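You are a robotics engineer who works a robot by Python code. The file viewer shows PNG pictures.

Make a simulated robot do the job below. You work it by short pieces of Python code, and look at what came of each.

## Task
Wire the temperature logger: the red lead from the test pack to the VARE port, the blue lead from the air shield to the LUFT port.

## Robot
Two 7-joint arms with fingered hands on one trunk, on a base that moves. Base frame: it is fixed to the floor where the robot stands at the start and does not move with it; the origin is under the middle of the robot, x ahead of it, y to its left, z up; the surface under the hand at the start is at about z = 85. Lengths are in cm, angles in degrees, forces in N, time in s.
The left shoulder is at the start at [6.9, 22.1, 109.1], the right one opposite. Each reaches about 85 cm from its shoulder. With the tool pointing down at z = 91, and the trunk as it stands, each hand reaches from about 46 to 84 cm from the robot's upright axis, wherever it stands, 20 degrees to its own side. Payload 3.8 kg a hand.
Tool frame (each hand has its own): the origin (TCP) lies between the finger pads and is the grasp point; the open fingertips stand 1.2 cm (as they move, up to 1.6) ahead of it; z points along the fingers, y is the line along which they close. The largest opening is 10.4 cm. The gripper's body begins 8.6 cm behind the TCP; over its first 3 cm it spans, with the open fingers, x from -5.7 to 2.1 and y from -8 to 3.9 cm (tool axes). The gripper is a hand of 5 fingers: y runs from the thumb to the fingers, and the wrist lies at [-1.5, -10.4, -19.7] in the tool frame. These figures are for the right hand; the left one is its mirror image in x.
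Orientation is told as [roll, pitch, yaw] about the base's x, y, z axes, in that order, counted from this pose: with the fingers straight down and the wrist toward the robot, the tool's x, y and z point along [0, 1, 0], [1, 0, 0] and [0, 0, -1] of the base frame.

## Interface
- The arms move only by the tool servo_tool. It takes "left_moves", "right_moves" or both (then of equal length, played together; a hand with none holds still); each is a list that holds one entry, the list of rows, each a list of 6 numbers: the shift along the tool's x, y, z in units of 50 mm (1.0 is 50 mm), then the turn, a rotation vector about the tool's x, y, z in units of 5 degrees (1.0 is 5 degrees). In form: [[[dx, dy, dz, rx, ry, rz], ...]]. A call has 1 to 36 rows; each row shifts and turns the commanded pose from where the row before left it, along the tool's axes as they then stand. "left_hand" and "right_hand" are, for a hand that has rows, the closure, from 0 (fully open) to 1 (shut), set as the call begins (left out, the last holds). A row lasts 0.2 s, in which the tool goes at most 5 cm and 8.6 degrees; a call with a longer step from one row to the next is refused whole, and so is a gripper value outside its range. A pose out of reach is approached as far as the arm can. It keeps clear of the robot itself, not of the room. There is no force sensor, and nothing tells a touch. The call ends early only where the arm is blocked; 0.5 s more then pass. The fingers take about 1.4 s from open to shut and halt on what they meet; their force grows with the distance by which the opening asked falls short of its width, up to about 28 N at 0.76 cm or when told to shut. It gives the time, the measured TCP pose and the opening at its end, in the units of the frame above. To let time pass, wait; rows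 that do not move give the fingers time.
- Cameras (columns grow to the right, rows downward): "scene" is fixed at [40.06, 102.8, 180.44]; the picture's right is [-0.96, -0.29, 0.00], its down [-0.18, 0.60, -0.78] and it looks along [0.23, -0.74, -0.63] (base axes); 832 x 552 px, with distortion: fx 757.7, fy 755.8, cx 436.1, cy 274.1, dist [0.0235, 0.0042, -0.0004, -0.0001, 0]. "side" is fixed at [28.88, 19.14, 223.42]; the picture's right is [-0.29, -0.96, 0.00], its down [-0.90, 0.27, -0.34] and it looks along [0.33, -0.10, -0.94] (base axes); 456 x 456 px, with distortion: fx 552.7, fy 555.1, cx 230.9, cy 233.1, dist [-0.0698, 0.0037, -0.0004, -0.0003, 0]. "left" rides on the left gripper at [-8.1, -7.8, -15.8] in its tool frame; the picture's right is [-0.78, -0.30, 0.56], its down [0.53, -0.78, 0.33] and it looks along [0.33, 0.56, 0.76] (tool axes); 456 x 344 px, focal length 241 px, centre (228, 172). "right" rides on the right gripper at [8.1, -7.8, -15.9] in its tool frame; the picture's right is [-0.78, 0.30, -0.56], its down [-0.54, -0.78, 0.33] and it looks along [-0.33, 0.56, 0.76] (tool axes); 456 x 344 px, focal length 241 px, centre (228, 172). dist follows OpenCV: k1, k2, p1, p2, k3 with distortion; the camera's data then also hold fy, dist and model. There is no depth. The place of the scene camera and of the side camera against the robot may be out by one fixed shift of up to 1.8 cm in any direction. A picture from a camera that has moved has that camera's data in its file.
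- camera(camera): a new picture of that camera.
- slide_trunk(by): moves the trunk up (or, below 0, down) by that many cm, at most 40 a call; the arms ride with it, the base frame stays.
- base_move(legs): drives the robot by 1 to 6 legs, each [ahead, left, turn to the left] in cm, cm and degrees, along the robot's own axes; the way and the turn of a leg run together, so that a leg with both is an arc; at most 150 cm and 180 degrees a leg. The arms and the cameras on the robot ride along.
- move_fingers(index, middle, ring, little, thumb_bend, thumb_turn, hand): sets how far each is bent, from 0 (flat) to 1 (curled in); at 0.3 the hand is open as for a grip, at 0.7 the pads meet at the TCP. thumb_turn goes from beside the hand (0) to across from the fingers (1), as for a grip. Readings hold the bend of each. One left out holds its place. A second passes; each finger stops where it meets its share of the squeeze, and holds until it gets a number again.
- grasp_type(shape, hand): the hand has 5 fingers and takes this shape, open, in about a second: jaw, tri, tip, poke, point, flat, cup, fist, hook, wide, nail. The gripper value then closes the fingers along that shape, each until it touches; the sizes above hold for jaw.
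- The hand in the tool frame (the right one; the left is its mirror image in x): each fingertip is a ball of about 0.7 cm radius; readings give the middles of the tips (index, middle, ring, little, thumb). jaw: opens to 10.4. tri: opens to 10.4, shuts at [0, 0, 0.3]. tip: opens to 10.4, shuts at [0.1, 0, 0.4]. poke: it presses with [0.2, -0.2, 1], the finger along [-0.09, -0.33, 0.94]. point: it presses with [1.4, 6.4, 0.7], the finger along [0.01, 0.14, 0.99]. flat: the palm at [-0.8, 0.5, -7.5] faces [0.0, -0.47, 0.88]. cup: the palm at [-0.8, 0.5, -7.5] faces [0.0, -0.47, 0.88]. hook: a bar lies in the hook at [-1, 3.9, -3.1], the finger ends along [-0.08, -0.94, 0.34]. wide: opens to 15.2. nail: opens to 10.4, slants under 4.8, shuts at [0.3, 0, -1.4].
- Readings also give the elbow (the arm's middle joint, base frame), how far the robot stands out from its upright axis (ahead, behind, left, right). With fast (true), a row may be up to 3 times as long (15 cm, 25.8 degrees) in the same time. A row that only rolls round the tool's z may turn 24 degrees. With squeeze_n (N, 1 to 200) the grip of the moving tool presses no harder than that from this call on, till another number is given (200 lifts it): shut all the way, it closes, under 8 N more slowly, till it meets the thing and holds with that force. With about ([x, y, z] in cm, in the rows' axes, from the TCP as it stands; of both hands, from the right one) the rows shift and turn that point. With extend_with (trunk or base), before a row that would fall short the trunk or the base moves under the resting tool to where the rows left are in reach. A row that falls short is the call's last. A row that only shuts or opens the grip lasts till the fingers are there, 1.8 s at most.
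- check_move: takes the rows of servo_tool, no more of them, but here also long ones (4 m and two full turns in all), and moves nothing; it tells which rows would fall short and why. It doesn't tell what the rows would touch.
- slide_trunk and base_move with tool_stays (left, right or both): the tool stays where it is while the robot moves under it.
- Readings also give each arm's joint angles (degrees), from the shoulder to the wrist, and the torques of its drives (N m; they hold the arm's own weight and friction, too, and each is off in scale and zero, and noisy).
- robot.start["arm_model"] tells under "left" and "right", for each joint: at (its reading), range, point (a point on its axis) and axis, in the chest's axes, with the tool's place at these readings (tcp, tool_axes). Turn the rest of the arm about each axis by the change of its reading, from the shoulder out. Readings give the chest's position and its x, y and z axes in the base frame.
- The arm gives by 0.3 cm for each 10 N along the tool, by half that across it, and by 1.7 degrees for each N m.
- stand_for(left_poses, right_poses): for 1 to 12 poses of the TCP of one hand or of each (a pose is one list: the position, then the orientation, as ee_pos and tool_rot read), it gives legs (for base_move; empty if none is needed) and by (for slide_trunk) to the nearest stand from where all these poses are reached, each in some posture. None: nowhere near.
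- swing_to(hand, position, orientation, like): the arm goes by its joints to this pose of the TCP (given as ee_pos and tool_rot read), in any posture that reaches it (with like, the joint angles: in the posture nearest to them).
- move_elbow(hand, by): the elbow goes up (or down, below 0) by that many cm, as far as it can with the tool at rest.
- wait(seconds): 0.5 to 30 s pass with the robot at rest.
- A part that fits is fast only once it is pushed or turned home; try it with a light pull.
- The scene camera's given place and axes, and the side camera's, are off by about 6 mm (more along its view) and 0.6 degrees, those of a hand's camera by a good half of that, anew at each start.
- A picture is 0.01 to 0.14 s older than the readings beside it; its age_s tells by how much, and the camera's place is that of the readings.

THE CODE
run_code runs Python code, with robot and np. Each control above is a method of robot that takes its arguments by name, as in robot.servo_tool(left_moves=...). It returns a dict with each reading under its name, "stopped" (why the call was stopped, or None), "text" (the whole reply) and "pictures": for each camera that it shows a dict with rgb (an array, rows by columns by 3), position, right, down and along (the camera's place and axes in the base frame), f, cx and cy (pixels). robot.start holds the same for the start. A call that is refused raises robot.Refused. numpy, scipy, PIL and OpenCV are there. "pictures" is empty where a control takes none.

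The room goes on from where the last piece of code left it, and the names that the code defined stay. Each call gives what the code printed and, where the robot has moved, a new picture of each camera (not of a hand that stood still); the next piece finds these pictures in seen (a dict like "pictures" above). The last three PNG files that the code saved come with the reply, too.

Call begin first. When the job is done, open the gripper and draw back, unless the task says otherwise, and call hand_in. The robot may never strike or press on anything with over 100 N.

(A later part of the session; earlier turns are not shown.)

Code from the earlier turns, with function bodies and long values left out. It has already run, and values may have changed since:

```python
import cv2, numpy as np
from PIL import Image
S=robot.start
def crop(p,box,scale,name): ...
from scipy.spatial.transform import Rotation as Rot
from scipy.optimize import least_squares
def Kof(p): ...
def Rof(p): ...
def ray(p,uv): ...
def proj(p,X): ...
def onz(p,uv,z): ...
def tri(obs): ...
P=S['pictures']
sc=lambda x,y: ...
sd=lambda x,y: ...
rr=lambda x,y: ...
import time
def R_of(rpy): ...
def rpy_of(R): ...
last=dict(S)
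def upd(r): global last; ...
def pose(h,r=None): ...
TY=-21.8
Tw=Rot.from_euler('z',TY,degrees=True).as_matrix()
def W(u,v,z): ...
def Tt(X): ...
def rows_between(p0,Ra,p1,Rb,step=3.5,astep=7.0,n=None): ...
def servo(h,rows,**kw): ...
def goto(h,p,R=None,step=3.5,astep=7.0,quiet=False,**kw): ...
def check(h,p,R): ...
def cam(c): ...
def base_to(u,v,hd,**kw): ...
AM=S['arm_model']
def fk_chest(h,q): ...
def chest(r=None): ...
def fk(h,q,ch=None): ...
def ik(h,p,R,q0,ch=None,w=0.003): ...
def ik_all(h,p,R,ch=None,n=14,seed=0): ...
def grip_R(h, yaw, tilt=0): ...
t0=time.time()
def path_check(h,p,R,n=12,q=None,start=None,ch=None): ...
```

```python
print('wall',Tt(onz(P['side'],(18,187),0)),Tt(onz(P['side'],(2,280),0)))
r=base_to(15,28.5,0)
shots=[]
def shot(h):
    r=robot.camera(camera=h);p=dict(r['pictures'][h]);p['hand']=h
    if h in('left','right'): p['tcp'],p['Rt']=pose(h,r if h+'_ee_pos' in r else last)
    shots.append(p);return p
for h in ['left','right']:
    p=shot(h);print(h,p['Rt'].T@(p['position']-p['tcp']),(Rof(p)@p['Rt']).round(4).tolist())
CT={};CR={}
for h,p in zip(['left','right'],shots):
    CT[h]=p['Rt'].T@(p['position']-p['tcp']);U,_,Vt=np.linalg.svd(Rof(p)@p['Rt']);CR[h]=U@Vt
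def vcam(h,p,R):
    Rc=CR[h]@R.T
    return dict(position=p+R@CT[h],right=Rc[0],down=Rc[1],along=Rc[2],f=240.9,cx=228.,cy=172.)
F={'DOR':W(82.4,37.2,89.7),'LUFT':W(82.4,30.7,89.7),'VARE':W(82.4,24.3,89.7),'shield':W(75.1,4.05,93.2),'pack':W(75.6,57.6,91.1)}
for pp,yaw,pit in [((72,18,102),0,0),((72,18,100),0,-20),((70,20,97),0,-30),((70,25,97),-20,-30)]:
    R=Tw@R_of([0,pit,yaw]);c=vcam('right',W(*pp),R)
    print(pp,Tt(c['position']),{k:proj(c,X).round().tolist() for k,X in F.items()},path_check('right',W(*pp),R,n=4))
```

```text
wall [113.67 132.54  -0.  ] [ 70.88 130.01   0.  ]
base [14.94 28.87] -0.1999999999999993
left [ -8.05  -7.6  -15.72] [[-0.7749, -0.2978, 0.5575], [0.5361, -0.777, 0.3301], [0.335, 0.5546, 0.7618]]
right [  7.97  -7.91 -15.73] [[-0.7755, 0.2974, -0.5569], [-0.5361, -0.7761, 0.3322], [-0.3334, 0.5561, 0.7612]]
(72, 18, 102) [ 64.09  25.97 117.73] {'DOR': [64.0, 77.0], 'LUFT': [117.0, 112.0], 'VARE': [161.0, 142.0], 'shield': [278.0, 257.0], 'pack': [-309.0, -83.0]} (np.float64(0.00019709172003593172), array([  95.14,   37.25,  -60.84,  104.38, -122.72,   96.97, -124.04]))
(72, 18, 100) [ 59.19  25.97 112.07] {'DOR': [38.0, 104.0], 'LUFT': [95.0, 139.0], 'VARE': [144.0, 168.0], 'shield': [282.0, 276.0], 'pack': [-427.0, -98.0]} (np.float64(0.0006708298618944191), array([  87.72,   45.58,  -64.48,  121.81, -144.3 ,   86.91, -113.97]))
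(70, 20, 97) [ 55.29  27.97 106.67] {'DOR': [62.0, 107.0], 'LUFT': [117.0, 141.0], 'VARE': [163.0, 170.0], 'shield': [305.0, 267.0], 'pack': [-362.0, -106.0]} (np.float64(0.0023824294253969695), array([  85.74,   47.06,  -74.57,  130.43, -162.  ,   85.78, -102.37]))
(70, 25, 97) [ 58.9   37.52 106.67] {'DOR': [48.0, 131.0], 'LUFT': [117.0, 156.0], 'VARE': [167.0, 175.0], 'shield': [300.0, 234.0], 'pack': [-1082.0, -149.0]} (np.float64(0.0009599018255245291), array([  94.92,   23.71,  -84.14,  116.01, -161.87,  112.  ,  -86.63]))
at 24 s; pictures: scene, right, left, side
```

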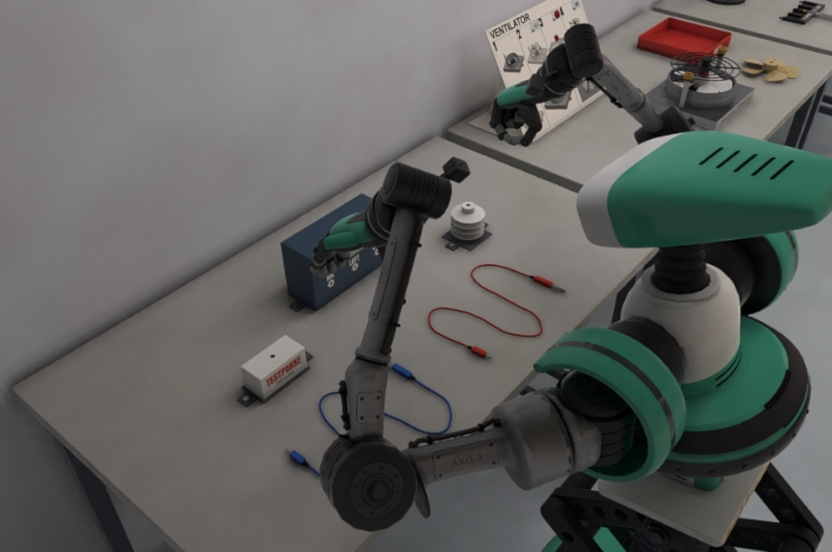

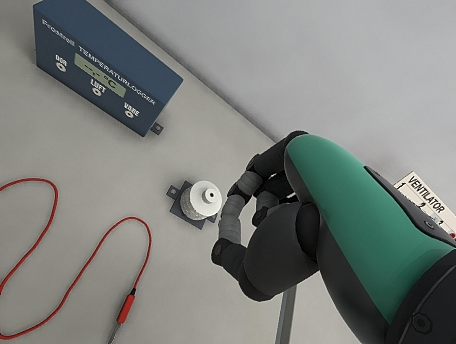

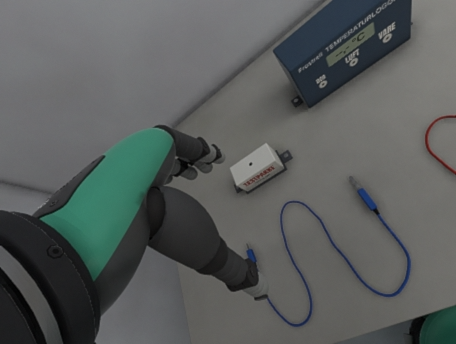

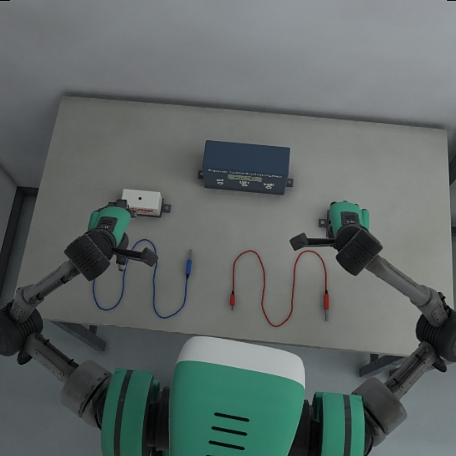

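```python
def mosaic(ims,name,cols=3,scale=1):
    h=max(i.shape[0] for i in ims);w=max(i.shape[1] for i in ims);rows=(len(ims)+cols-1)//cols
    M=np.zeros((rows*h,cols*w,3),np.uint8)
    for k,i in enumerate(ims): M[k//cols*h:k//cols*h+i.shape[0],k%cols*w:k%cols*w+i.shape[1]]=i
    if scale!=1: M=cv2.resize(M,None,fx=scale,fy=scale,interpolation=cv2.INTER_CUBIC)
    Image.fromarray(M).save(name)
n0=len(shots)
for pp,rpy in [((74,6,105),(0,0,0)),((76,-3,102),(0,0,0)),((72,0,102),(0,-25,0)),((72,16,102),(0,0,0)),((72,18,100),(0,-20,0)),((72,20,96),(0,-35,0)),((72,24,96),(0,-35,-20)),((70,14,100),(0,-30,25)),((74,14,104),(15,-10,-20))]:
    goto('right',W(*pp),Tw@R_of(rpy));p=shot('right');print('   ',p['Rt'].T@(p['position']-p['tcp']))
mosaic([p['rgb'] for p in shots[n0:]],'a.png')
```

```text
right at [ 73.54   6.29 105.04] err [-0.46  0.29  0.04] ang err 0.10 w 0.0 q [97.9, 52.1, -59.5, 100.5, -113.8, 90.9, -138.4]
    [  8.11  -7.75 -15.72]
right at [ 76.33  -3.26 102.09] err [ 0.33 -0.26  0.09] ang err 0.00 w 0.0 q [93.2, 59.6, -58.5, 92.3, -111.7, 81.8, -152.0]
    [  8.3   -7.77 -15.66]
right at [ 71.95  -0.16 101.83] err [-0.05 -0.16 -0.17] ang err 0.10 w 0.0 q [81.1, 80.4, -57.2, 125.2, -131.7, 58.5, -127.0]
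    [  8.18  -7.96 -15.95]
right at [ 71.95  15.93 102.06] err [-0.05 -0.07  0.06] ang err 0.42 w 0.0 q [97.1, 41.6, -62.8, 105.0, -119.5, 94.6, -125.3]
    [  8.07  -7.97 -15.95]
right at [ 72.14  18.25 100.15] err [0.14 0.25 0.15] ang err 0.50 w 0.0 q [91.1, 46.8, -68.2, 121.5, -143.1, 84.8, -112.1]
    [  8.04  -7.94 -15.73]
right at [72.03 19.74 95.91] err [ 0.03 -0.26 -0.09] ang err 0.16 w 0.0 q [110.8, 47.2, -104.3, 128.1, -163.6, 77.5, -83.7]
    [  8.35  -7.93 -15.78]
right at [72.18 24.14 96.01] err [0.18 0.14 0.01] ang err 0.48 w 0.0 q [114.4, 22.9, -105.3, 114.3, -151.1, 103.2, -70.2]
    [  8.17  -8.07 -15.86]
right at [69.73 14.03 99.89] err [-0.27  0.03 -0.11] ang err 0.62 w 0.0 q [132.3, 72.8, -116.6, 130.1, -135.0, 34.4, -120.1]
    [  8.26  -7.89 -15.78]
right at [ 74.06  14.09 104.33] err [0.06 0.09 0.33] ang err 0.50 w 0.0 q [134.9, 50.0, -107.7, 112.5, -113.9, 70.1, -88.1]
    [  8.09  -8.   -15.59]
at 43 s; pictures: scene, right, side, a.png
```

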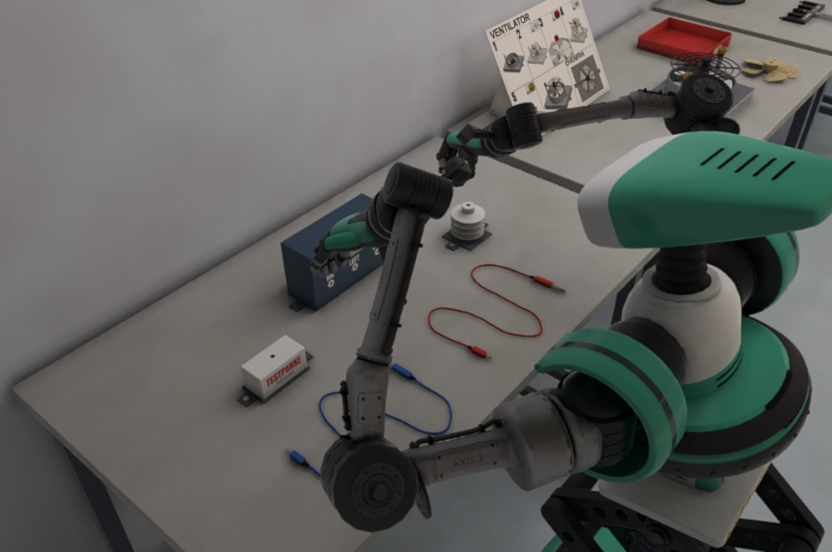

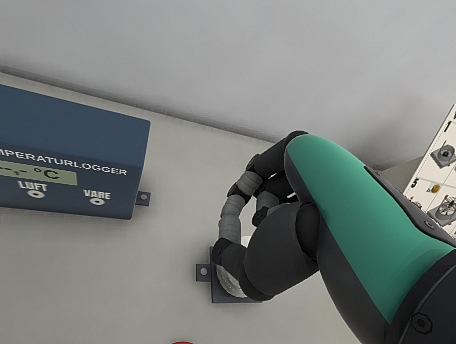

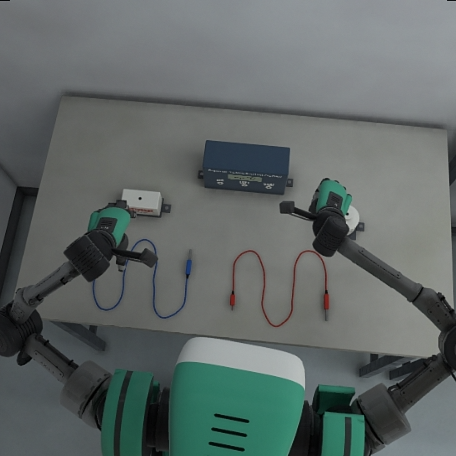

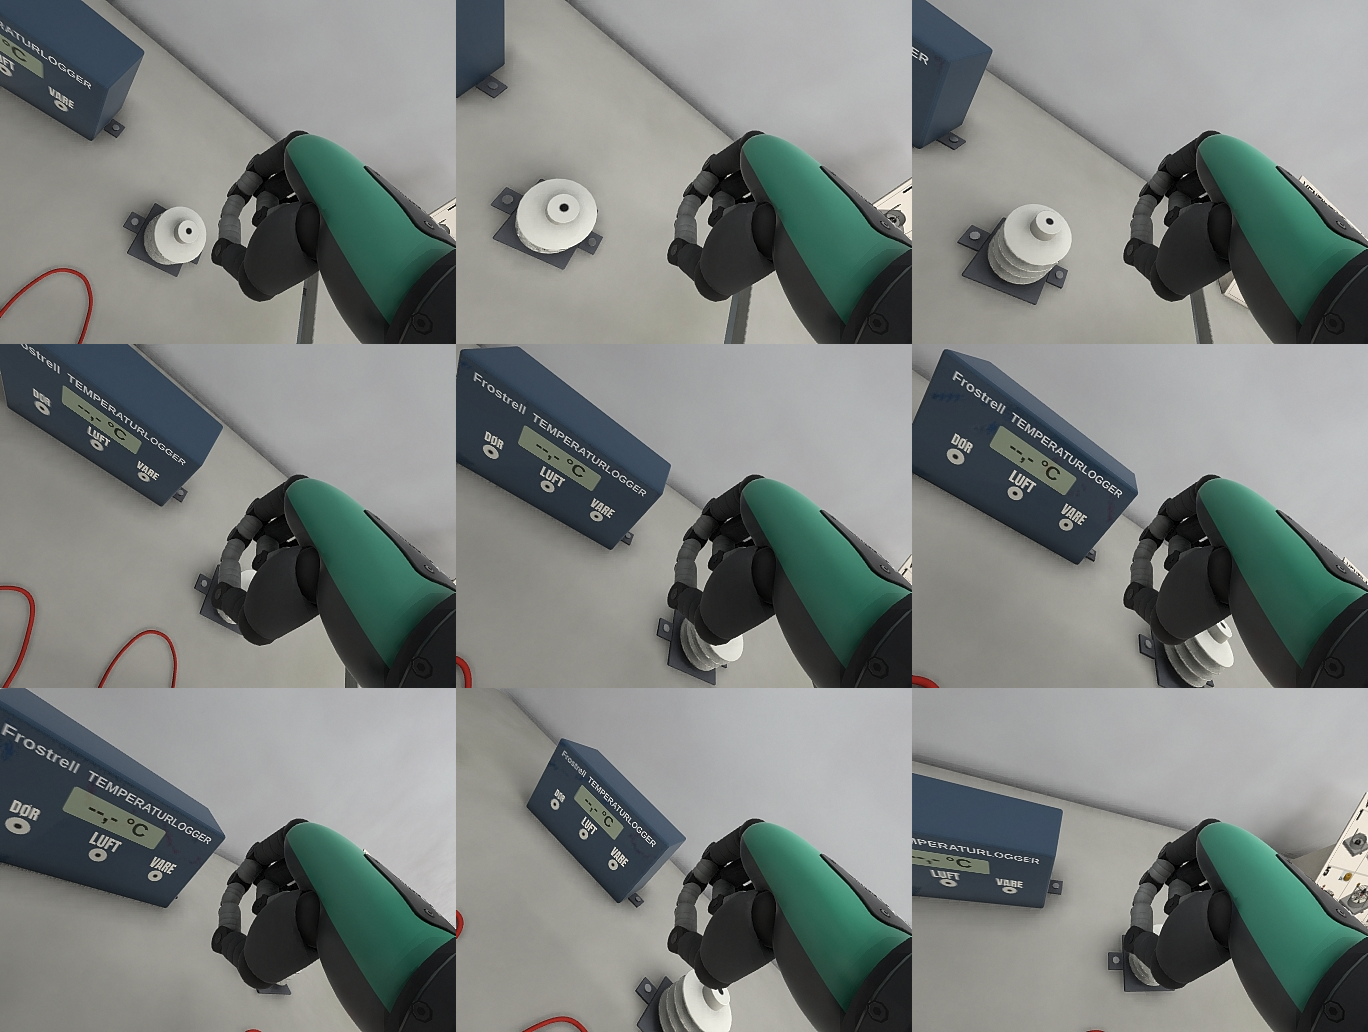

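```python
goto('right',W(64,4,108),Tw@R_of((0,0,0)));shot('right')
upd(robot.grasp_type(shape='tri',hand='left'))
upd(robot.servo_tool(left_moves=[[[0]*6]],left_hand=0.85))
n1=len(shots)
for pp,rpy in [((74,58,104),(0,0,0)),((76,64,100),(0,0,0)),((72,62,100),(0,-25,0)),((73,62,100),(0,-10,25)),((72,46,102),(0,0,0)),((72,43,100),(0,-20,0)),((72,41,96),(0,-30,0)),((72,36,96),(0,-30,20)),((70,46,100),(0,-25,-20))]:
    goto('left',W(*pp),Tw@R_of(rpy));p=shot('left');print('   ',p['Rt'].T@(p['position']-p['tcp']))
mosaic([p['rgb'] for p in shots[n1:]],'a.png')
```

```text
right at [ 63.88   3.73 107.4 ] err [-0.12 -0.27 -0.6 ] ang err 0.51 w 0.0 q [142.9, 70.6, -102.6, 118.8, -93.0, 81.1, -132.1]
left at [ 73.8   58.06 103.53] err [-0.2   0.06 -0.47] ang err 0.20 w 1.61 q [89.7, 59.1, -50.5, 99.1, 66.6, -88.7, 31.8]
    [ -8.14  -7.57 -15.88]
left at [ 75.92  64.37 100.19] err [-0.08  0.37  0.19] ang err 0.33 w 1.61 q [84.9, 62.8, -49.7, 92.0, 67.4, -81.3, 23.0]
    [ -8.09  -7.72 -15.83]
left at [ 72.    61.81 100.05] err [-0.   -0.19  0.05] ang err 0.33 w 1.61 q [68.5, 87.2, -48.0, 123.2, 50.5, -49.9, 49.6]
    [ -8.15  -7.71 -15.88]
left at [73.2  61.84 99.94] err [ 0.2  -0.16 -0.06] ang err 0.50 w 1.61 q [79.1, 65.1, -49.1, 112.0, 46.1, -90.3, 59.7]
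    [ -8.07  -7.76 -15.93]
left at [ 72.1   45.96 102.  ] err [ 0.1  -0.04  0.  ] ang err 0.54 w 1.61 q [88.0, 45.4, -51.6, 106.5, 57.4, -96.9, 47.1]
    [ -8.06  -7.76 -15.73]
left at [71.76 43.16 99.96] err [-0.24  0.16 -0.04] ang err 0.66 w 1.61 q [78.9, 51.0, -54.6, 124.3, 35.6, -85.1, 60.5]
    [ -8.22  -7.62 -15.81]
left at [71.96 40.88 96.12] err [-0.04 -0.12  0.12] ang err 0.61 w 1.61 q [73.0, 50.8, -62.3, 128.5, 15.8, -79.9, 68.9]
    [ -8.21  -7.73 -15.59]
left at [72.29 36.13 95.99] err [ 0.29  0.13 -0.01] ang err 0.40 w 1.61 q [76.5, 27.6, -67.9, 116.6, 2.8, -108.0, 77.8]
    [ -8.09  -7.75 -15.7 ]
left at [ 69.78  46.08 100.19] err [-0.22  0.08  0.19] ang err 0.47 w 1.61 q [70.7, 71.1, -48.4, 129.3, 51.7, -54.4, 42.1]
    [ -8.22  -7.73 -15.74]
at 70 s; pictures: scene, right, left, side, a.png
```

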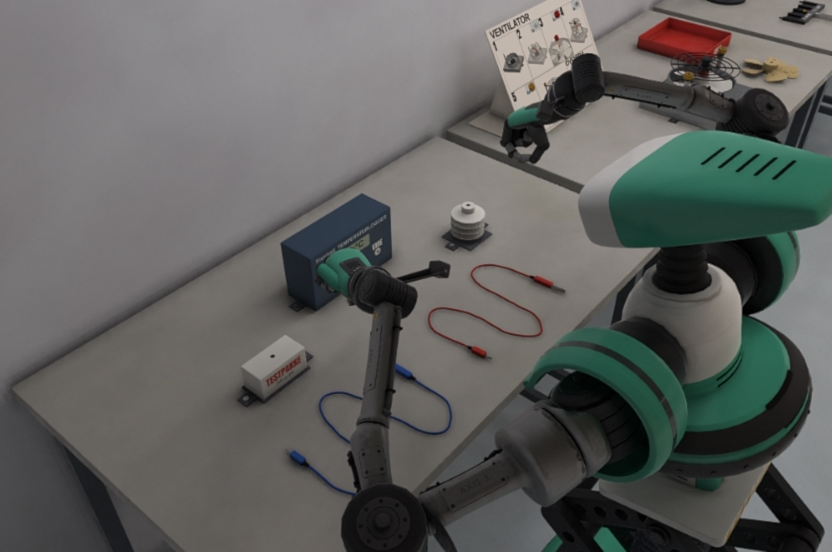

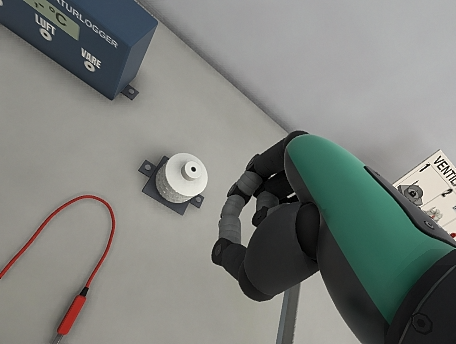

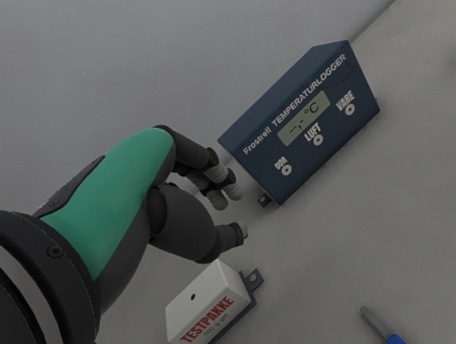

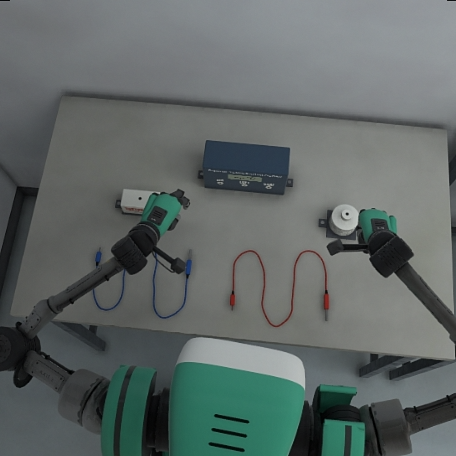

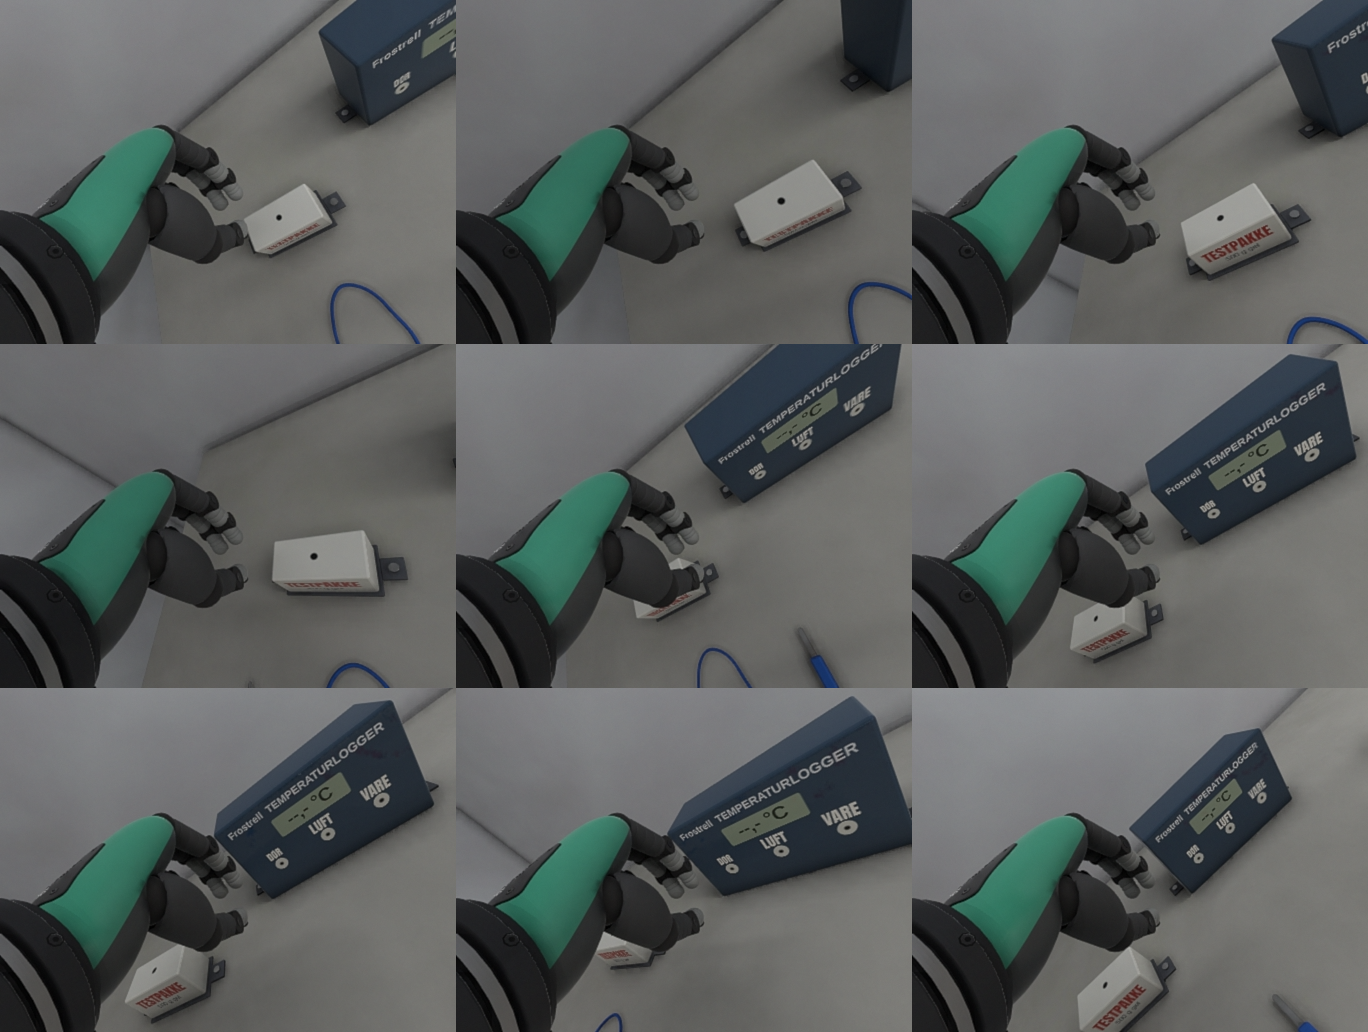

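```python
from scipy import ndimage as ndi
def gray(p): return p['rgb'].astype(float).mean(2)
def circ(k,r,n=16,X=None):
    a=np.arange(n)*2*np.pi/n;X=F[k] if X is None else X
    e1,e2=(W(0,1,0),W(0,0,1)) if k in('DOR','LUFT','VARE') else (W(1,0,0),W(0,1,0))
    return X+r*(np.outer(np.cos(a),e1)+np.outer(np.sin(a),e2))
def samp(g,uv): return ndi.map_coordinates(g,[uv[...,1],uv[...,0]],order=1,mode='nearest')
def detect(p,k,win=9):
    g=gray(p);c=proj(p,F[k])
    if (Rof(p)@(F[k]-p['position']))[2]<3 or not(8<c[0]<g.shape[1]-8 and 8<c[1]<g.shape[0]-8): return None
    port=k in('DOR','LUFT','VARE')
    ring=proj(p,circ(k,0.45 if port else 0.6))-c; inner=proj(p,circ(k,0.1 if port else 0.2,8))-c
    def best(c0,win,st,soft):
        d=np.arange(-win,win+1e-6,st);G=np.stack(np.meshgrid(d,d),-1).reshape(-1,2)+c0
        rr_=samp(g,G[:,None]+ring);s=(rr_.mean(1) if soft else rr_.min(1))-samp(g,G[:,None]+inner).mean(1)
        i=s.argmax();return G[i],s[i]
    c1,s=best(c,win,0.5,False)
    if s<12: return None
    # darkness centroid inside the ring
    A=np.linalg.lstsq(np.c_[np.cos(np.arange(16)*np.pi/8),np.sin(np.arange(16)*np.pi/8)],ring,rcond=None)[0]
    d=np.linspace(-1,1,21);Q=np.stack(np.meshgrid(d,d),-1).reshape(-1,2);Q=Q[np.linalg.norm(Q,axis=1)<0.95]@A
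    for it in range(5):
        v=samp(g,c1+Q);hi=np.median(samp(g,c1+ring));w=np.clip(hi-0.25*(hi-v.min())-v,0,None);c1=c1+(w@Q)/w.sum()
    return c1,s
def gather(pl,win=9):
    obs=[]
    for p in pl:
        for k in F:
            d=detect(p,k,win)
            if d: obs.append((p,k,d[0],d[1]))
    return obs
def corr(p,x):
    q=dict(p);R=Rof(p);U,_,Vt=np.linalg.svd(R);R=U@Vt
    q['position']=np.array(p['position'])+R.T@x[:3];R2=Rot.from_rotvec(np.radians(x[3:6])).as_matrix()@R
    q['right'],q['down'],q['along']=R2;q['cx']=p['cx']-0.5;q['cy']=p['cy']-0.5;q['raw']=p;return q
keys=list(F)
def bundle(obs):
    def f(x):
        C={'left':x[:6],'right':x[6:12]};X=x[12:].reshape(-1,3)
        return np.r_[np.concatenate([proj(corr(p,C[p['hand']]),X[keys.index(k)])-uv for p,k,uv,s in obs]),x[:12]*0.3]
    s=least_squares(f,np.r_[np.zeros(12),np.concatenate([F[k] for k in keys])],loss='soft_l1',f_scale=0.5)
    return s
obs=gather(shots);s=bundle(obs)
print(len(obs),s.x[:6],s.x[6:12]);print({k:Tt(X) for k,X in zip(keys,s.x[12:].reshape(-1,3))})
res=s.fun[:-12].reshape(-1,2)
for (p,k,uv,sc_),e in zip(obs,res): print([id(a) for a in shots].index(id(p)),p['hand'],k,uv,round(sc_),e)
```

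```text
48 [-0.29  0.35 -0.85 -0.19 -0.64 -0.16] [ 0.27 -0.05  0.49 -0.85  0.02  0.29]
{'DOR': array([82.9 , 37.61, 89.52]), 'LUFT': array([82.84, 31.14, 89.54]), 'VARE': array([82.86, 24.66, 89.51]), 'shield': array([75.92,  4.12, 92.72]), 'pack': array([76.41, 58.29, 90.26])}
0 left DOR [322.71  83.8 ] 35 [0.13 0.04]
0 left LUFT [353.34  61.86] 43 [ 0.06 -0.09]
0 left pack [250.21 163.65] 82 [-0.31 -0.03]
1 right DOR [60.28 66.68] 99 [-0.11 -0.18]
1 right LUFT [96.17 91.42] 94 [-0.35 -0.27]
1 right VARE [128.55 113.71] 96 [-0.17 -0.25]
1 right shield [211.27 194.53] 169 [-0.46 -0.11]
2 right LUFT [ 3.29 69.23] 105 [0.05 0.56]
2 right VARE [ 60.3  105.52] 113 [0.14 0.31]
2 right shield [188.37 230.61] 179 [-0.12  0.18]
3 right shield [107.6  207.21] 182 [ 0.98 -0.36]
4 right shield [137.22 220.97] 172 [-0.13 -0.37]
5 right DOR [41.51 63.84] 120 [0.4  0.56]
5 right LUFT [ 96.03 100.76] 119 [-0.01  0.36]
5 right VARE [143.18 132.69] 124 [-0.01  0.09]
6 right DOR [ 34.12 107.54] 128 [-0.52 -0.33]
6 right LUFT [ 90.84 142.15] 129 [-0.58 -0.25]
6 right VARE [139.84 172.07] 126 [-0.47 -0.23]
7 right DOR [ 42.9 112.2] 130 [-0.06  0.1 ]
7 right LUFT [102.57 148.95] 136 [-0.11  0.05]
7 right VARE [153.57 180.32] 128 [-0.09  0.19]
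7 right shield [308.82 278.6 ] 58 [0.46 4.07]
8 right VARE [154.75 187.53] 132 [1.55 0.35]
9 right DOR [ 98.31 115.83] 138 [ 0.94 -0.02]
9 right LUFT [126.95 145.64] 143 [ 0.86 -0.21]
9 right VARE [156.42 176.28] 138 [ 0.98 -0.15]
10 right LUFT [ 35.71 194.62] 121 [-0.12 -0.4 ]
10 right VARE [ 97.15 201.97] 110 [-0.08 -0.62]
11 right LUFT [44.72 34.83] 141 [-0.15  0.33]
11 right VARE [88.6  66.66] 152 [-0.19 -0.  ]
11 right shield [192.59 169.28] 216 [-0.48 -0.07]
12 left pack [278.52 217.09] 123 [-0.24  0.06]
14 left pack [307.91 217.56] 126 [-0.53 -0.1 ]
15 left pack [313.47 211.92] 107 [1.22 0.55]
16 left DOR [303.8  130.54] 62 [-0.35 -0.06]
16 left LUFT [348.96 100.24] 23 [-0.46 -0.1 ]
17 left DOR [301.3  169.34] 79 [-0.06  0.05]
17 left LUFT [346.98 142.11] 63 [-0.12 -0.13]
17 left pack [183.4  274.15] 91 [ 0.02 -0.13]
18 left DOR [281.42 174.96] 86 [ 0.03 -0.66]
18 left LUFT [327.52 145.77] 91 [ 0.17 -0.87]
18 left pack [153.88 282.03] 78 [-0.04 -0.5 ]
19 left DOR [275.59 180.29] 77 [-0.19  0.35]
19 left LUFT [324.7  162.86] 90 [0.15 0.13]
20 left DOR [286.32 169.83] 77 [0.46 0.13]
20 left LUFT [317.79 139.7 ] 80 [0.32 0.15]
20 left VARE [349.52 109.26] 81 [-0.04  0.4 ]
20 left pack [192.67 296.73] 101 [0.27 0.39]
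at 70 s; pictures: none, as the robot has not moved
```

```python
CAL={'left':s.x[:6].copy(),'right':s.x[6:12].copy()}
for k,X in zip(keys,s.x[12:].reshape(-1,3)): F[k]=X
def gather2(pl,win=4):
    obs=[]
    for p in pl:
        q=corr(p,CAL[p['hand']])
        for k in F:
            d=detect(q,k,win)
            if d and d[1]>(70 if p['hand']=='right' else 30): obs.append((p,k,d[0],d[1]))
    return obs
def pin(q,X):
    c=Rof(q)@(X-q['position']);return np.array([q['cx']+q['f']*c[0]/c[2],q['cy']+q['f']*c[1]/c[2]])
def bundle2(obs,sp=0.04,sa=0.08,spx=0.12,focal=False):
    pl=list({id(o[0]):o[0] for o in obs}.values());ix={id(p):i for i,p in enumerate(pl)};nk=len(keys)*3
    def f(x):
        C={'left':x[:6],'right':x[6:12]};X=x[14:14+nk].reshape(-1,3);N=x[14+nk:].reshape(-1,6)
        Q=[corr(p,C[p['hand']]+N[i]) for i,p in enumerate(pl)]
        for q in Q: q['f']=q['f']*(1+x[12+(q['hand']=='right')]/100)
        return np.r_[np.concatenate([pin(Q[ix[id(p)]],X[keys.index(k)])-uv for p,k,uv,s in obs])/spx,x[:12]/0.4,x[12:14]/(2 if focal else 1e-3),(N/np.r_[[sp]*3,[sa]*3]).ravel()]
    s=least_squares(f,np.r_[CAL['left'],CAL['right'],0,0,np.concatenate([F[k] for k in keys]),np.zeros(6*len(pl))])
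    sd_=np.sqrt(np.diag(np.linalg.inv(s.jac.T@s.jac)))
    print('n',len(obs),'chi2',2*s.cost,'dof',2*len(obs)-nk,'\n',s.x[:14],'\n',sd_[:14]);print({k:Tt(X) for k,X in zip(keys,s.x[14:14+nk].reshape(-1,3))},sd_[14:14+nk])
    return s
obs=gather2(shots)
for kw in [dict(),dict(focal=True),dict(sp=0.01,sa=0.15),dict(sp=0.07,sa=0.02)]:
    s2=bundle2(obs,**kw);print('px rms',np.sqrt(np.mean(s2.fun[:2*len(obs)]**2))*0.12)
```

```text
n 55 chi2 63.28593591531917 dof 95 
 [-0.29  0.34 -0.9  -0.09 -0.35 -0.2   0.18 -0.31  0.44 -0.5  -0.01  0.2  -0.   -0.  ] 
 [0.11 0.09 0.07 0.13 0.12 0.1  0.11 0.1  0.08 0.12 0.14 0.09 0.   0.  ]
{'DOR': array([83.06, 37.79, 89.47]), 'LUFT': array([83.  , 31.29, 89.47]), 'VARE': array([82.94, 24.79, 89.46]), 'shield': array([75.88,  4.26, 92.83]), 'pack': array([76.32, 58.42, 90.41])} [0.06 0.08 0.07 0.06 0.07 0.07 0.06 0.07 0.07 0.08 0.09 0.11 0.06 0.08 0.08]
px rms 0.034857506058470204
n 55 chi2 62.099546005046456 dof 95 
 [-0.3   0.33 -0.83 -0.07 -0.35 -0.21  0.19 -0.32  0.49 -0.49 -0.03  0.21 -0.31 -0.26] 
 [0.11 0.09 0.12 0.13 0.12 0.1  0.11 0.1  0.11 0.12 0.14 0.1  0.41 0.37]
{'DOR': array([83.06, 37.8 , 89.47]), 'LUFT': array([83.  , 31.29, 89.47]), 'VARE': array([82.94, 24.79, 89.46]), 'shield': array([75.87,  4.25, 92.85]), 'pack': array([76.31, 58.43, 90.42])} [0.06 0.08 0.07 0.06 0.07 0.07 0.06 0.07 0.07 0.08 0.09 0.11 0.06 0.08 0.09]
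px rms 0.03429272096316532
n 55 chi2 45.580704616740796 dof 95 
 [-0.27  0.36 -0.87 -0.15 -0.23 -0.22  0.08 -0.43  0.41 -0.38 -0.1   0.2  -0.   -0.  ] 
 [0.12 0.1  0.08 0.17 0.15 0.13 0.12 0.1  0.08 0.15 0.16 0.12 0.   0.  ]
{'DOR': array([83.08, 37.85, 89.5 ]), 'LUFT': array([83.02, 31.36, 89.49]), 'VARE': array([82.96, 24.86, 89.47]), 'shield': array([75.92,  4.33, 92.79]), 'pack': array([76.33, 58.44, 90.47])} [0.07 0.08 0.08 0.07 0.07 0.08 0.07 0.07 0.08 0.09 0.09 0.12 0.07 0.07 0.1 ]
px rms 0.036807499129593926
n 55 chi2 60.99194844614301 dof 95 
 [-0.31  0.34 -0.91 -0.09 -0.46 -0.17  0.24 -0.28  0.45 -0.51  0.04  0.22 -0.   -0.  ] 
 [0.11 0.1  0.08 0.11 0.1  0.1  0.12 0.1  0.09 0.11 0.14 0.1  0.   0.  ]
{'DOR': array([83.05, 37.75, 89.46]), 'LUFT': array([82.98, 31.24, 89.47]), 'VARE': array([82.92, 24.74, 89.47]), 'shield': array([75.86,  4.22, 92.85]), 'pack': array([76.32, 58.39, 90.37])} [0.06 0.09 0.08 0.07 0.09 0.08 0.07 0.08 0.08 0.09 0.1  0.12 0.07 0.09 0.09]
px rms 0.04430641539958027
at 70 s; pictures: none, as the robot has not moved
```

```python
s2=bundle2(obs,sp=0.02,sa=0.1)
CAL={'left':s2.x[:6].copy(),'right':s2.x[6:12].copy()}
for k,X in zip(keys,s2.x[14:29].reshape(-1,3)): F[k]=X
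AX={h:(np.array(AM[h]['axis'])/np.linalg.norm(AM[h]['axis'],axis=1)[:,None],np.array(AM[h]['point']),np.array(AM[h]['at']),np.array(AM[h]['tcp']),np.array(AM[h]['tool_axes']).T,np.array(AM[h]['range'])) for h in AM}
def fkj(h,q):
    A,Pn,at,tcp,TA,rg=AX[h];R=np.eye(3);t=np.zeros(3);ps=np.zeros((7,3));ax=np.zeros((7,3));th=np.radians(q-at)
    for i in range(7):
        ps[i]=R@Pn[i]+t;ax[i]=R@A[i];Ri=cv2.Rodrigues(A[i]*th[i])[0];t=R@(Pn[i]-Ri@Pn[i])+t;R=R@Ri
    p=R@tcp+t
    return p,R@TA,np.r_[np.cross(ax,p-ps).T,ax.T*20],ps
def ik(h,p,R,q0,ch=None,it=40,center=0.3):
    c,C=ch or chest();p=C.T@(p-c);R=C.T@R;rg=AX[h][5];lo,hi=rg[:,0]+1,rg[:,1]-1;q=np.clip(np.array(q0,float),lo,hi)
    for k in range(it):
        a,B,J,_=fkj(h,q);e=np.r_[p-a,20*cv2.Rodrigues(R@B.T)[0].ravel()];n=np.linalg.norm(e)
        if n>8:e*=8/n
        Ji=J.T@np.linalg.inv(J@J.T+1.0*np.eye(6));g=np.exp(-(q-lo)/20)-np.exp(-(hi-q)/20)
        q=np.clip(q+np.degrees(Ji@e+(np.eye(7)-Ji@J)@g*center*(k<it-6)),lo,hi)
    return q,n
def margin(h,q): rg=AX[h][5];return np.min(np.minimum(q-rg[:,0],rg[:,1]-q))
def ik_all(h,p,R,ch=None):
    out=[];sg=1 if h=='left' else -1
    for w in [(80,-80,50),(-100,80,-120),(-100,80,120),(20,-60,-100),(20,-60,140),(0,60,0),(100,60,0),(-100,-60,0)]:
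        q,e=ik(h,p,R,[80,40,-50,90,*w],ch)
        if e<0.1 and not any(np.abs(q-o[1]).max()<25 for o in out): out.append((margin(h,q),q))
    out.sort(key=lambda a:-a[0]);return out
def ch_at(u,v,hd=0,dz=0):
    Rz=Rot.from_euler('z',hd+TY,degrees=True).as_matrix();C0=np.array(S['chest axes']).T
    return W(u,v,0)+Rz@np.array([2.9,0,110+dz]),Rz@C0
def down_R(h,hd,tilt):
    # held thing points straight down; the fingers point to table heading hd, 'tilt' below level
    hh=W(np.cos(np.radians(hd)),np.sin(np.radians(hd)),0);dn=np.array([0,0,-1.]);a=np.radians(tilt)
    z=np.cos(a)*hh+np.sin(a)*dn;xi=np.cos(a)*dn-np.sin(a)*hh;x=xi if h=='right' else -xi
    return np.array([x,np.cross(z,x),z]).T
def show(h,p,R,ch,lab):
    o=ik_all(h,p,R,ch);print(lab,[(round(m),q.round().astype(int).tolist(),'elb z %d'%fk(h,q,ch)[2][3][2]) for m,q in o[:3]])
for u,dz in [(15,0),(15,15),(15,25),(5,15),(5,25)]:
    ch=ch_at(u,29,0,dz)
    show('right',W(54,8,86),grip_R('right',180,30),ch,f'pick u{u} dz{dz}')
    for hd in [0,30,60]: show('right',F['pack']+[0,0,4],down_R('right',hd,30),ch,f'   pack hd{hd}')
```

```text
n 55 chi2 66.13538761222989 dof 95 
 [-0.29  0.34 -0.89 -0.1  -0.3  -0.21  0.15 -0.36  0.43 -0.47 -0.03  0.2  -0.   -0.  ] 
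 [0.11 0.08 0.06 0.13 0.13 0.1  0.11 0.09 0.07 0.12 0.14 0.1  0.   0.  ]
{'DOR': array([83.06, 37.82, 89.49]), 'LUFT': array([83.  , 31.32, 89.48]), 'VARE': array([82.95, 24.82, 89.47]), 'shield': array([75.9 ,  4.29, 92.82]), 'pack': array([76.32, 58.43, 90.44])} [0.06 0.07 0.06 0.06 0.07 0.06 0.06 0.06 0.07 0.07 0.08 0.1  0.06 0.07 0.08]
pick u15 dz0 [(28, [83, 64, -78, 99, -52, 87, 131], 'elb z 104'), (24, [71, 63, -63, 99, 123, -91, -46], 'elb z 102')]
   pack hd0 [(9, [93, -14, -85, 62, 28, -42, -13], 'elb z 105'), (8, [87, -15, -78, 62, -156, 45, 160], 'elb z 102'), (3, [120, -20, -120, 62, -136, 28, -159], 'elb z 116')]
   pack hd30 [(16, [91, -7, -80, 58, -89, 28, 92], 'elb z 104'), (16, [90, -7, -79, 58, 89, -29, -88], 'elb z 104'), (15, [110, -8, -110, 58, -36, 13, 71], 'elb z 112')]
   pack hd60 []
pick u15 dz15 [(36, [65, 56, -77, 86, -62, 79, 118], 'elb z 113'), (31, [57, 54, -65, 86, 112, -84, -60], 'elb z 111')]
   pack hd0 [(4, [74, -19, -86, 48, 5, -30, -7], 'elb z 111')]
   pack hd30 [(10, [75, -13, -79, 42, -75, 21, 60], 'elb z 112'), (10, [85, -13, -101, 42, -36, 14, 44], 'elb z 115'), (9, [71, -14, -72, 42, 95, -24, -119], 'elb z 110')]
   pack hd60 []
pick u15 dz25 [(39, [58, 46, -77, 68, -65, 76, 107], 'elb z 118'), (35, [51, 44, -65, 68, 107, -80, -71], 'elb z 117')]
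   pack hd0 []
   pack hd30 []
   pack hd60 []
pick u5 dz15 [(26, [77, 36, -84, 51, -57, 89, 108], 'elb z 113'), (23, [71, 35, -71, 52, 114, -92, -70], 'elb z 111')]
   pack hd0 []
   pack hd30 []
   pack hd60 []
pick u5 dz25 []
   pack hd0 []
   pack hd30 []
   pack hd60 []
at 70 s; pictures: none, as the robot has not moved
```

```python
goto('left',W(64,55,110),Tw@R_of((0,0,0)))
upd(robot.grasp_type(shape='tip',hand='right'))
upd(robot.servo_tool(right_moves=[[[0]*6]],right_hand=0.65))
def swing(h,p,R,like=None):
    kw={} if like is None else {'like':[float(a) for a in like]}
    r=upd(robot.swing_to(hand=h,position=[float(a) for a in p],orientation=[float(a) for a in rpy_of(R)],**kw))
    p1,R1=pose(h);print(h,'swung to',Tt(p1),'err',Tt(p1-p),'ang err %.2f'%np.degrees(Rot.from_matrix(R.T@R1).magnitude()),'q',last[h+'_joint angles']);return r
show('right',W(62,8,108),grip_R('right',120,0),None,'a')
show('right',W(56,8,100),grip_R('right',180,10),None,'b')
```

```text
left at [ 63.61  54.96 109.76] err [-0.39 -0.04 -0.24] ang err 0.47 w 1.61 q [93.0, 65.0, -43.1, 116.7, 76.0, -101.5, 43.2]
a [(26, [102, 68, -58, 118, 93, -84, 21], 'elb z 111'), (26, [-8, 116, 44, 118, 113, -61, 15], 'elb z 122'), (13, [103, 69, -59, 118, -87, 84, -159], 'elb z 111')]
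b [(27, [98, 69, -70, 108, -52, 88, 136], 'elb z 109'), (23, [86, 67, -55, 108, 124, -92, -41], 'elb z 107')]
at 76 s; pictures: scene, right, left, side
```

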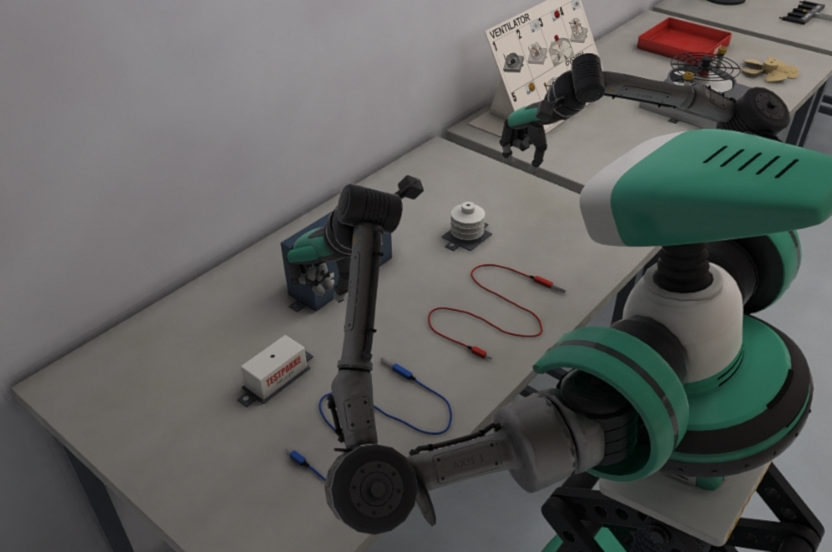

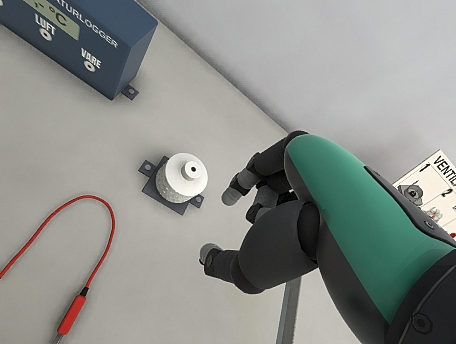

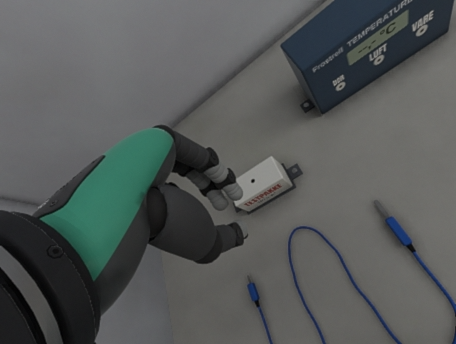

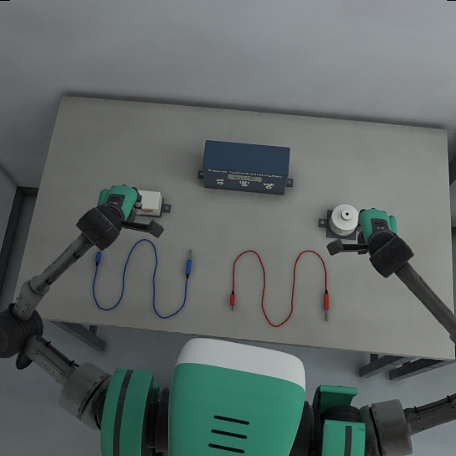

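```python
goto('right',W(64,6,112))
swing('right',W(62,8,112),grip_R('right',120,0),like=[102,68,-58,118,93,-84,21])
a1=shot('right')
goto('right',W(54,8,97),grip_R('right',180,10));a2=shot('right')
goto('right',W(55,4,91),grip_R('right',180,20));a3=shot('right')
mosaic([a1['rgb'],a2['rgb'],a3['rgb']],'a.png')
```

```text
right at [ 64.16   5.91 112.09] err [ 0.16 -0.09  0.09] ang err 0.10 w 3.72 q [145.3, 63.9, -100.1, 113.2, -88.6, 84.9, -131.4]
right swung to [ 62.04   7.98 111.86] err [ 0.04 -0.02 -0.14] ang err 0.30 q [105.7, 63.7, -53.5, 112.6, 94.6, -91.0, 20.5]
right at [54.1   8.05 97.27] err [0.1  0.05 0.27] ang err 0.32 w 3.74 q [80.0, 71.0, -52.6, 113.7, 123.6, -88.6, -41.3]
right at [54.68  4.12 90.87] err [-0.32  0.12 -0.13] ang err 0.30 w 3.74 q [75.4, 70.8, -59.1, 103.9, 124.3, -91.5, -49.7]
at 86 s; pictures: scene, right, side, a.png
```

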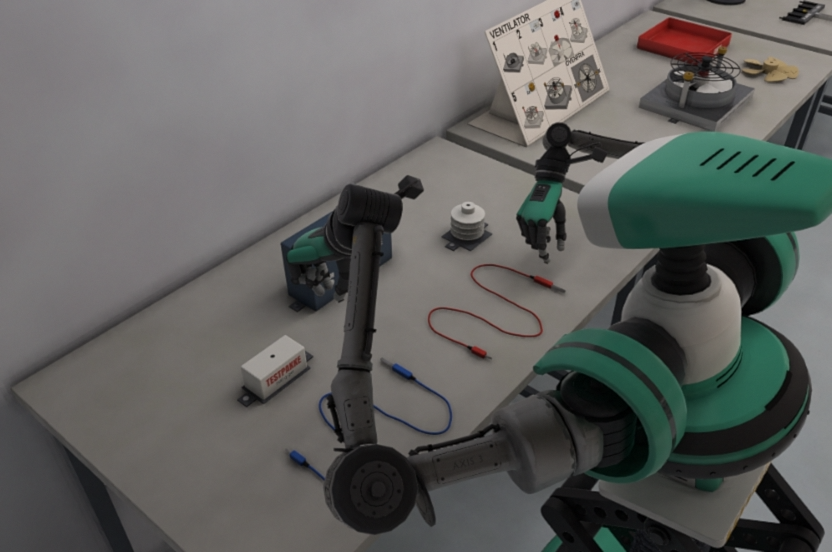

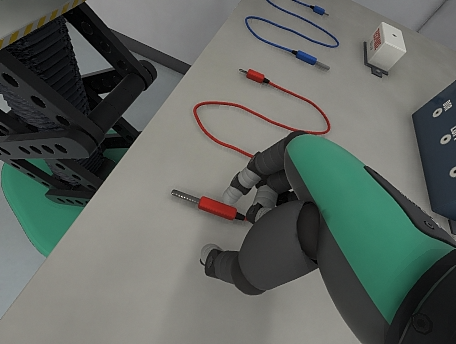

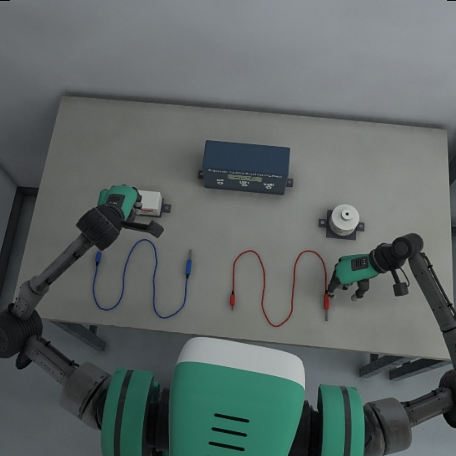

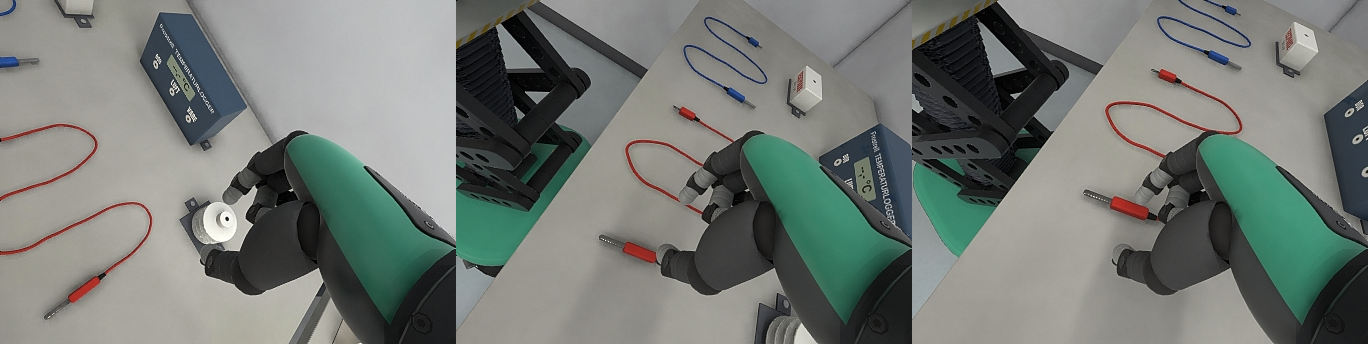

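```python
goto('right',W(54,-2,89),grip_R('right',180,20));a4=shot('right')
goto('right',W(58,2,89),grip_R('right',170,0));a5=shot('right')
def C(p): return corr(p,CAL[p['hand']]) if p.get('hand') in CAL and 'raw' not in p else p
def zoom(p,c,half=40,scale=8,marks=(),lines=(),gain=1.0,grid=True):
    x0,y0=int(round(c[0]))-half,int(round(c[1]))-half
    M=np.array([[scale,0,-(x0-.5)*scale-.5],[0,scale,-(y0-.5)*scale-.5]],float)
    im=cv2.warpAffine(p['rgb'],M,(2*half*scale,2*half*scale),flags=cv2.INTER_CUBIC)
    im=np.clip(im.astype(float)*gain,0,255).astype(np.uint8)
    T=lambda uv:tuple(int(round(a*16)) for a in M@np.r_[uv,1])
    if grid:
        for x in range((x0//10+1)*10,x0+2*half,10):
            X=int(M[0,0]*x+M[0,2]);cv2.line(im,(X,0),(X,8),(255,255,0),1);cv2.putText(im,str(x),(X-12,20),0,0.4,(255,255,0),1)
        for y in range((y0//10+1)*10,y0+2*half,10):
            Y=int(M[1,1]*y+M[1,2]);cv2.line(im,(0,Y),(8,Y),(255,255,0),1);cv2.putText(im,str(y),(10,Y+4),0,0.4,(255,255,0),1)
    for L in lines:
        for a,b in zip(L[:-1],L[1:]): cv2.line(im,T(a),T(b),(0,255,255),1,cv2.LINE_AA,4)
    for m in marks: cv2.circle(im,T(m),40,(0,255,0),-1,cv2.LINE_AA,4)
    return im
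X0=W(52.3,7.8,85.6)
mosaic([zoom(p,proj(C(p),X0),55,6) for p in (a2,a3,a4,a5)],'a.png',2)
```

```text
right at [54.18 -2.2  88.88] err [ 0.18 -0.2  -0.12] ang err 0.00 w 3.74 q [71.6, 76.4, -58.5, 98.9, 125.0, -95.0, -60.0]
right at [57.98  2.04 89.03] err [-0.02  0.04  0.03] ang err 0.20 w 3.74 q [69.6, 82.8, -56.0, 113.8, 116.8, -70.2, -54.9]
at 88 s; pictures: scene, right, side, a.png
```

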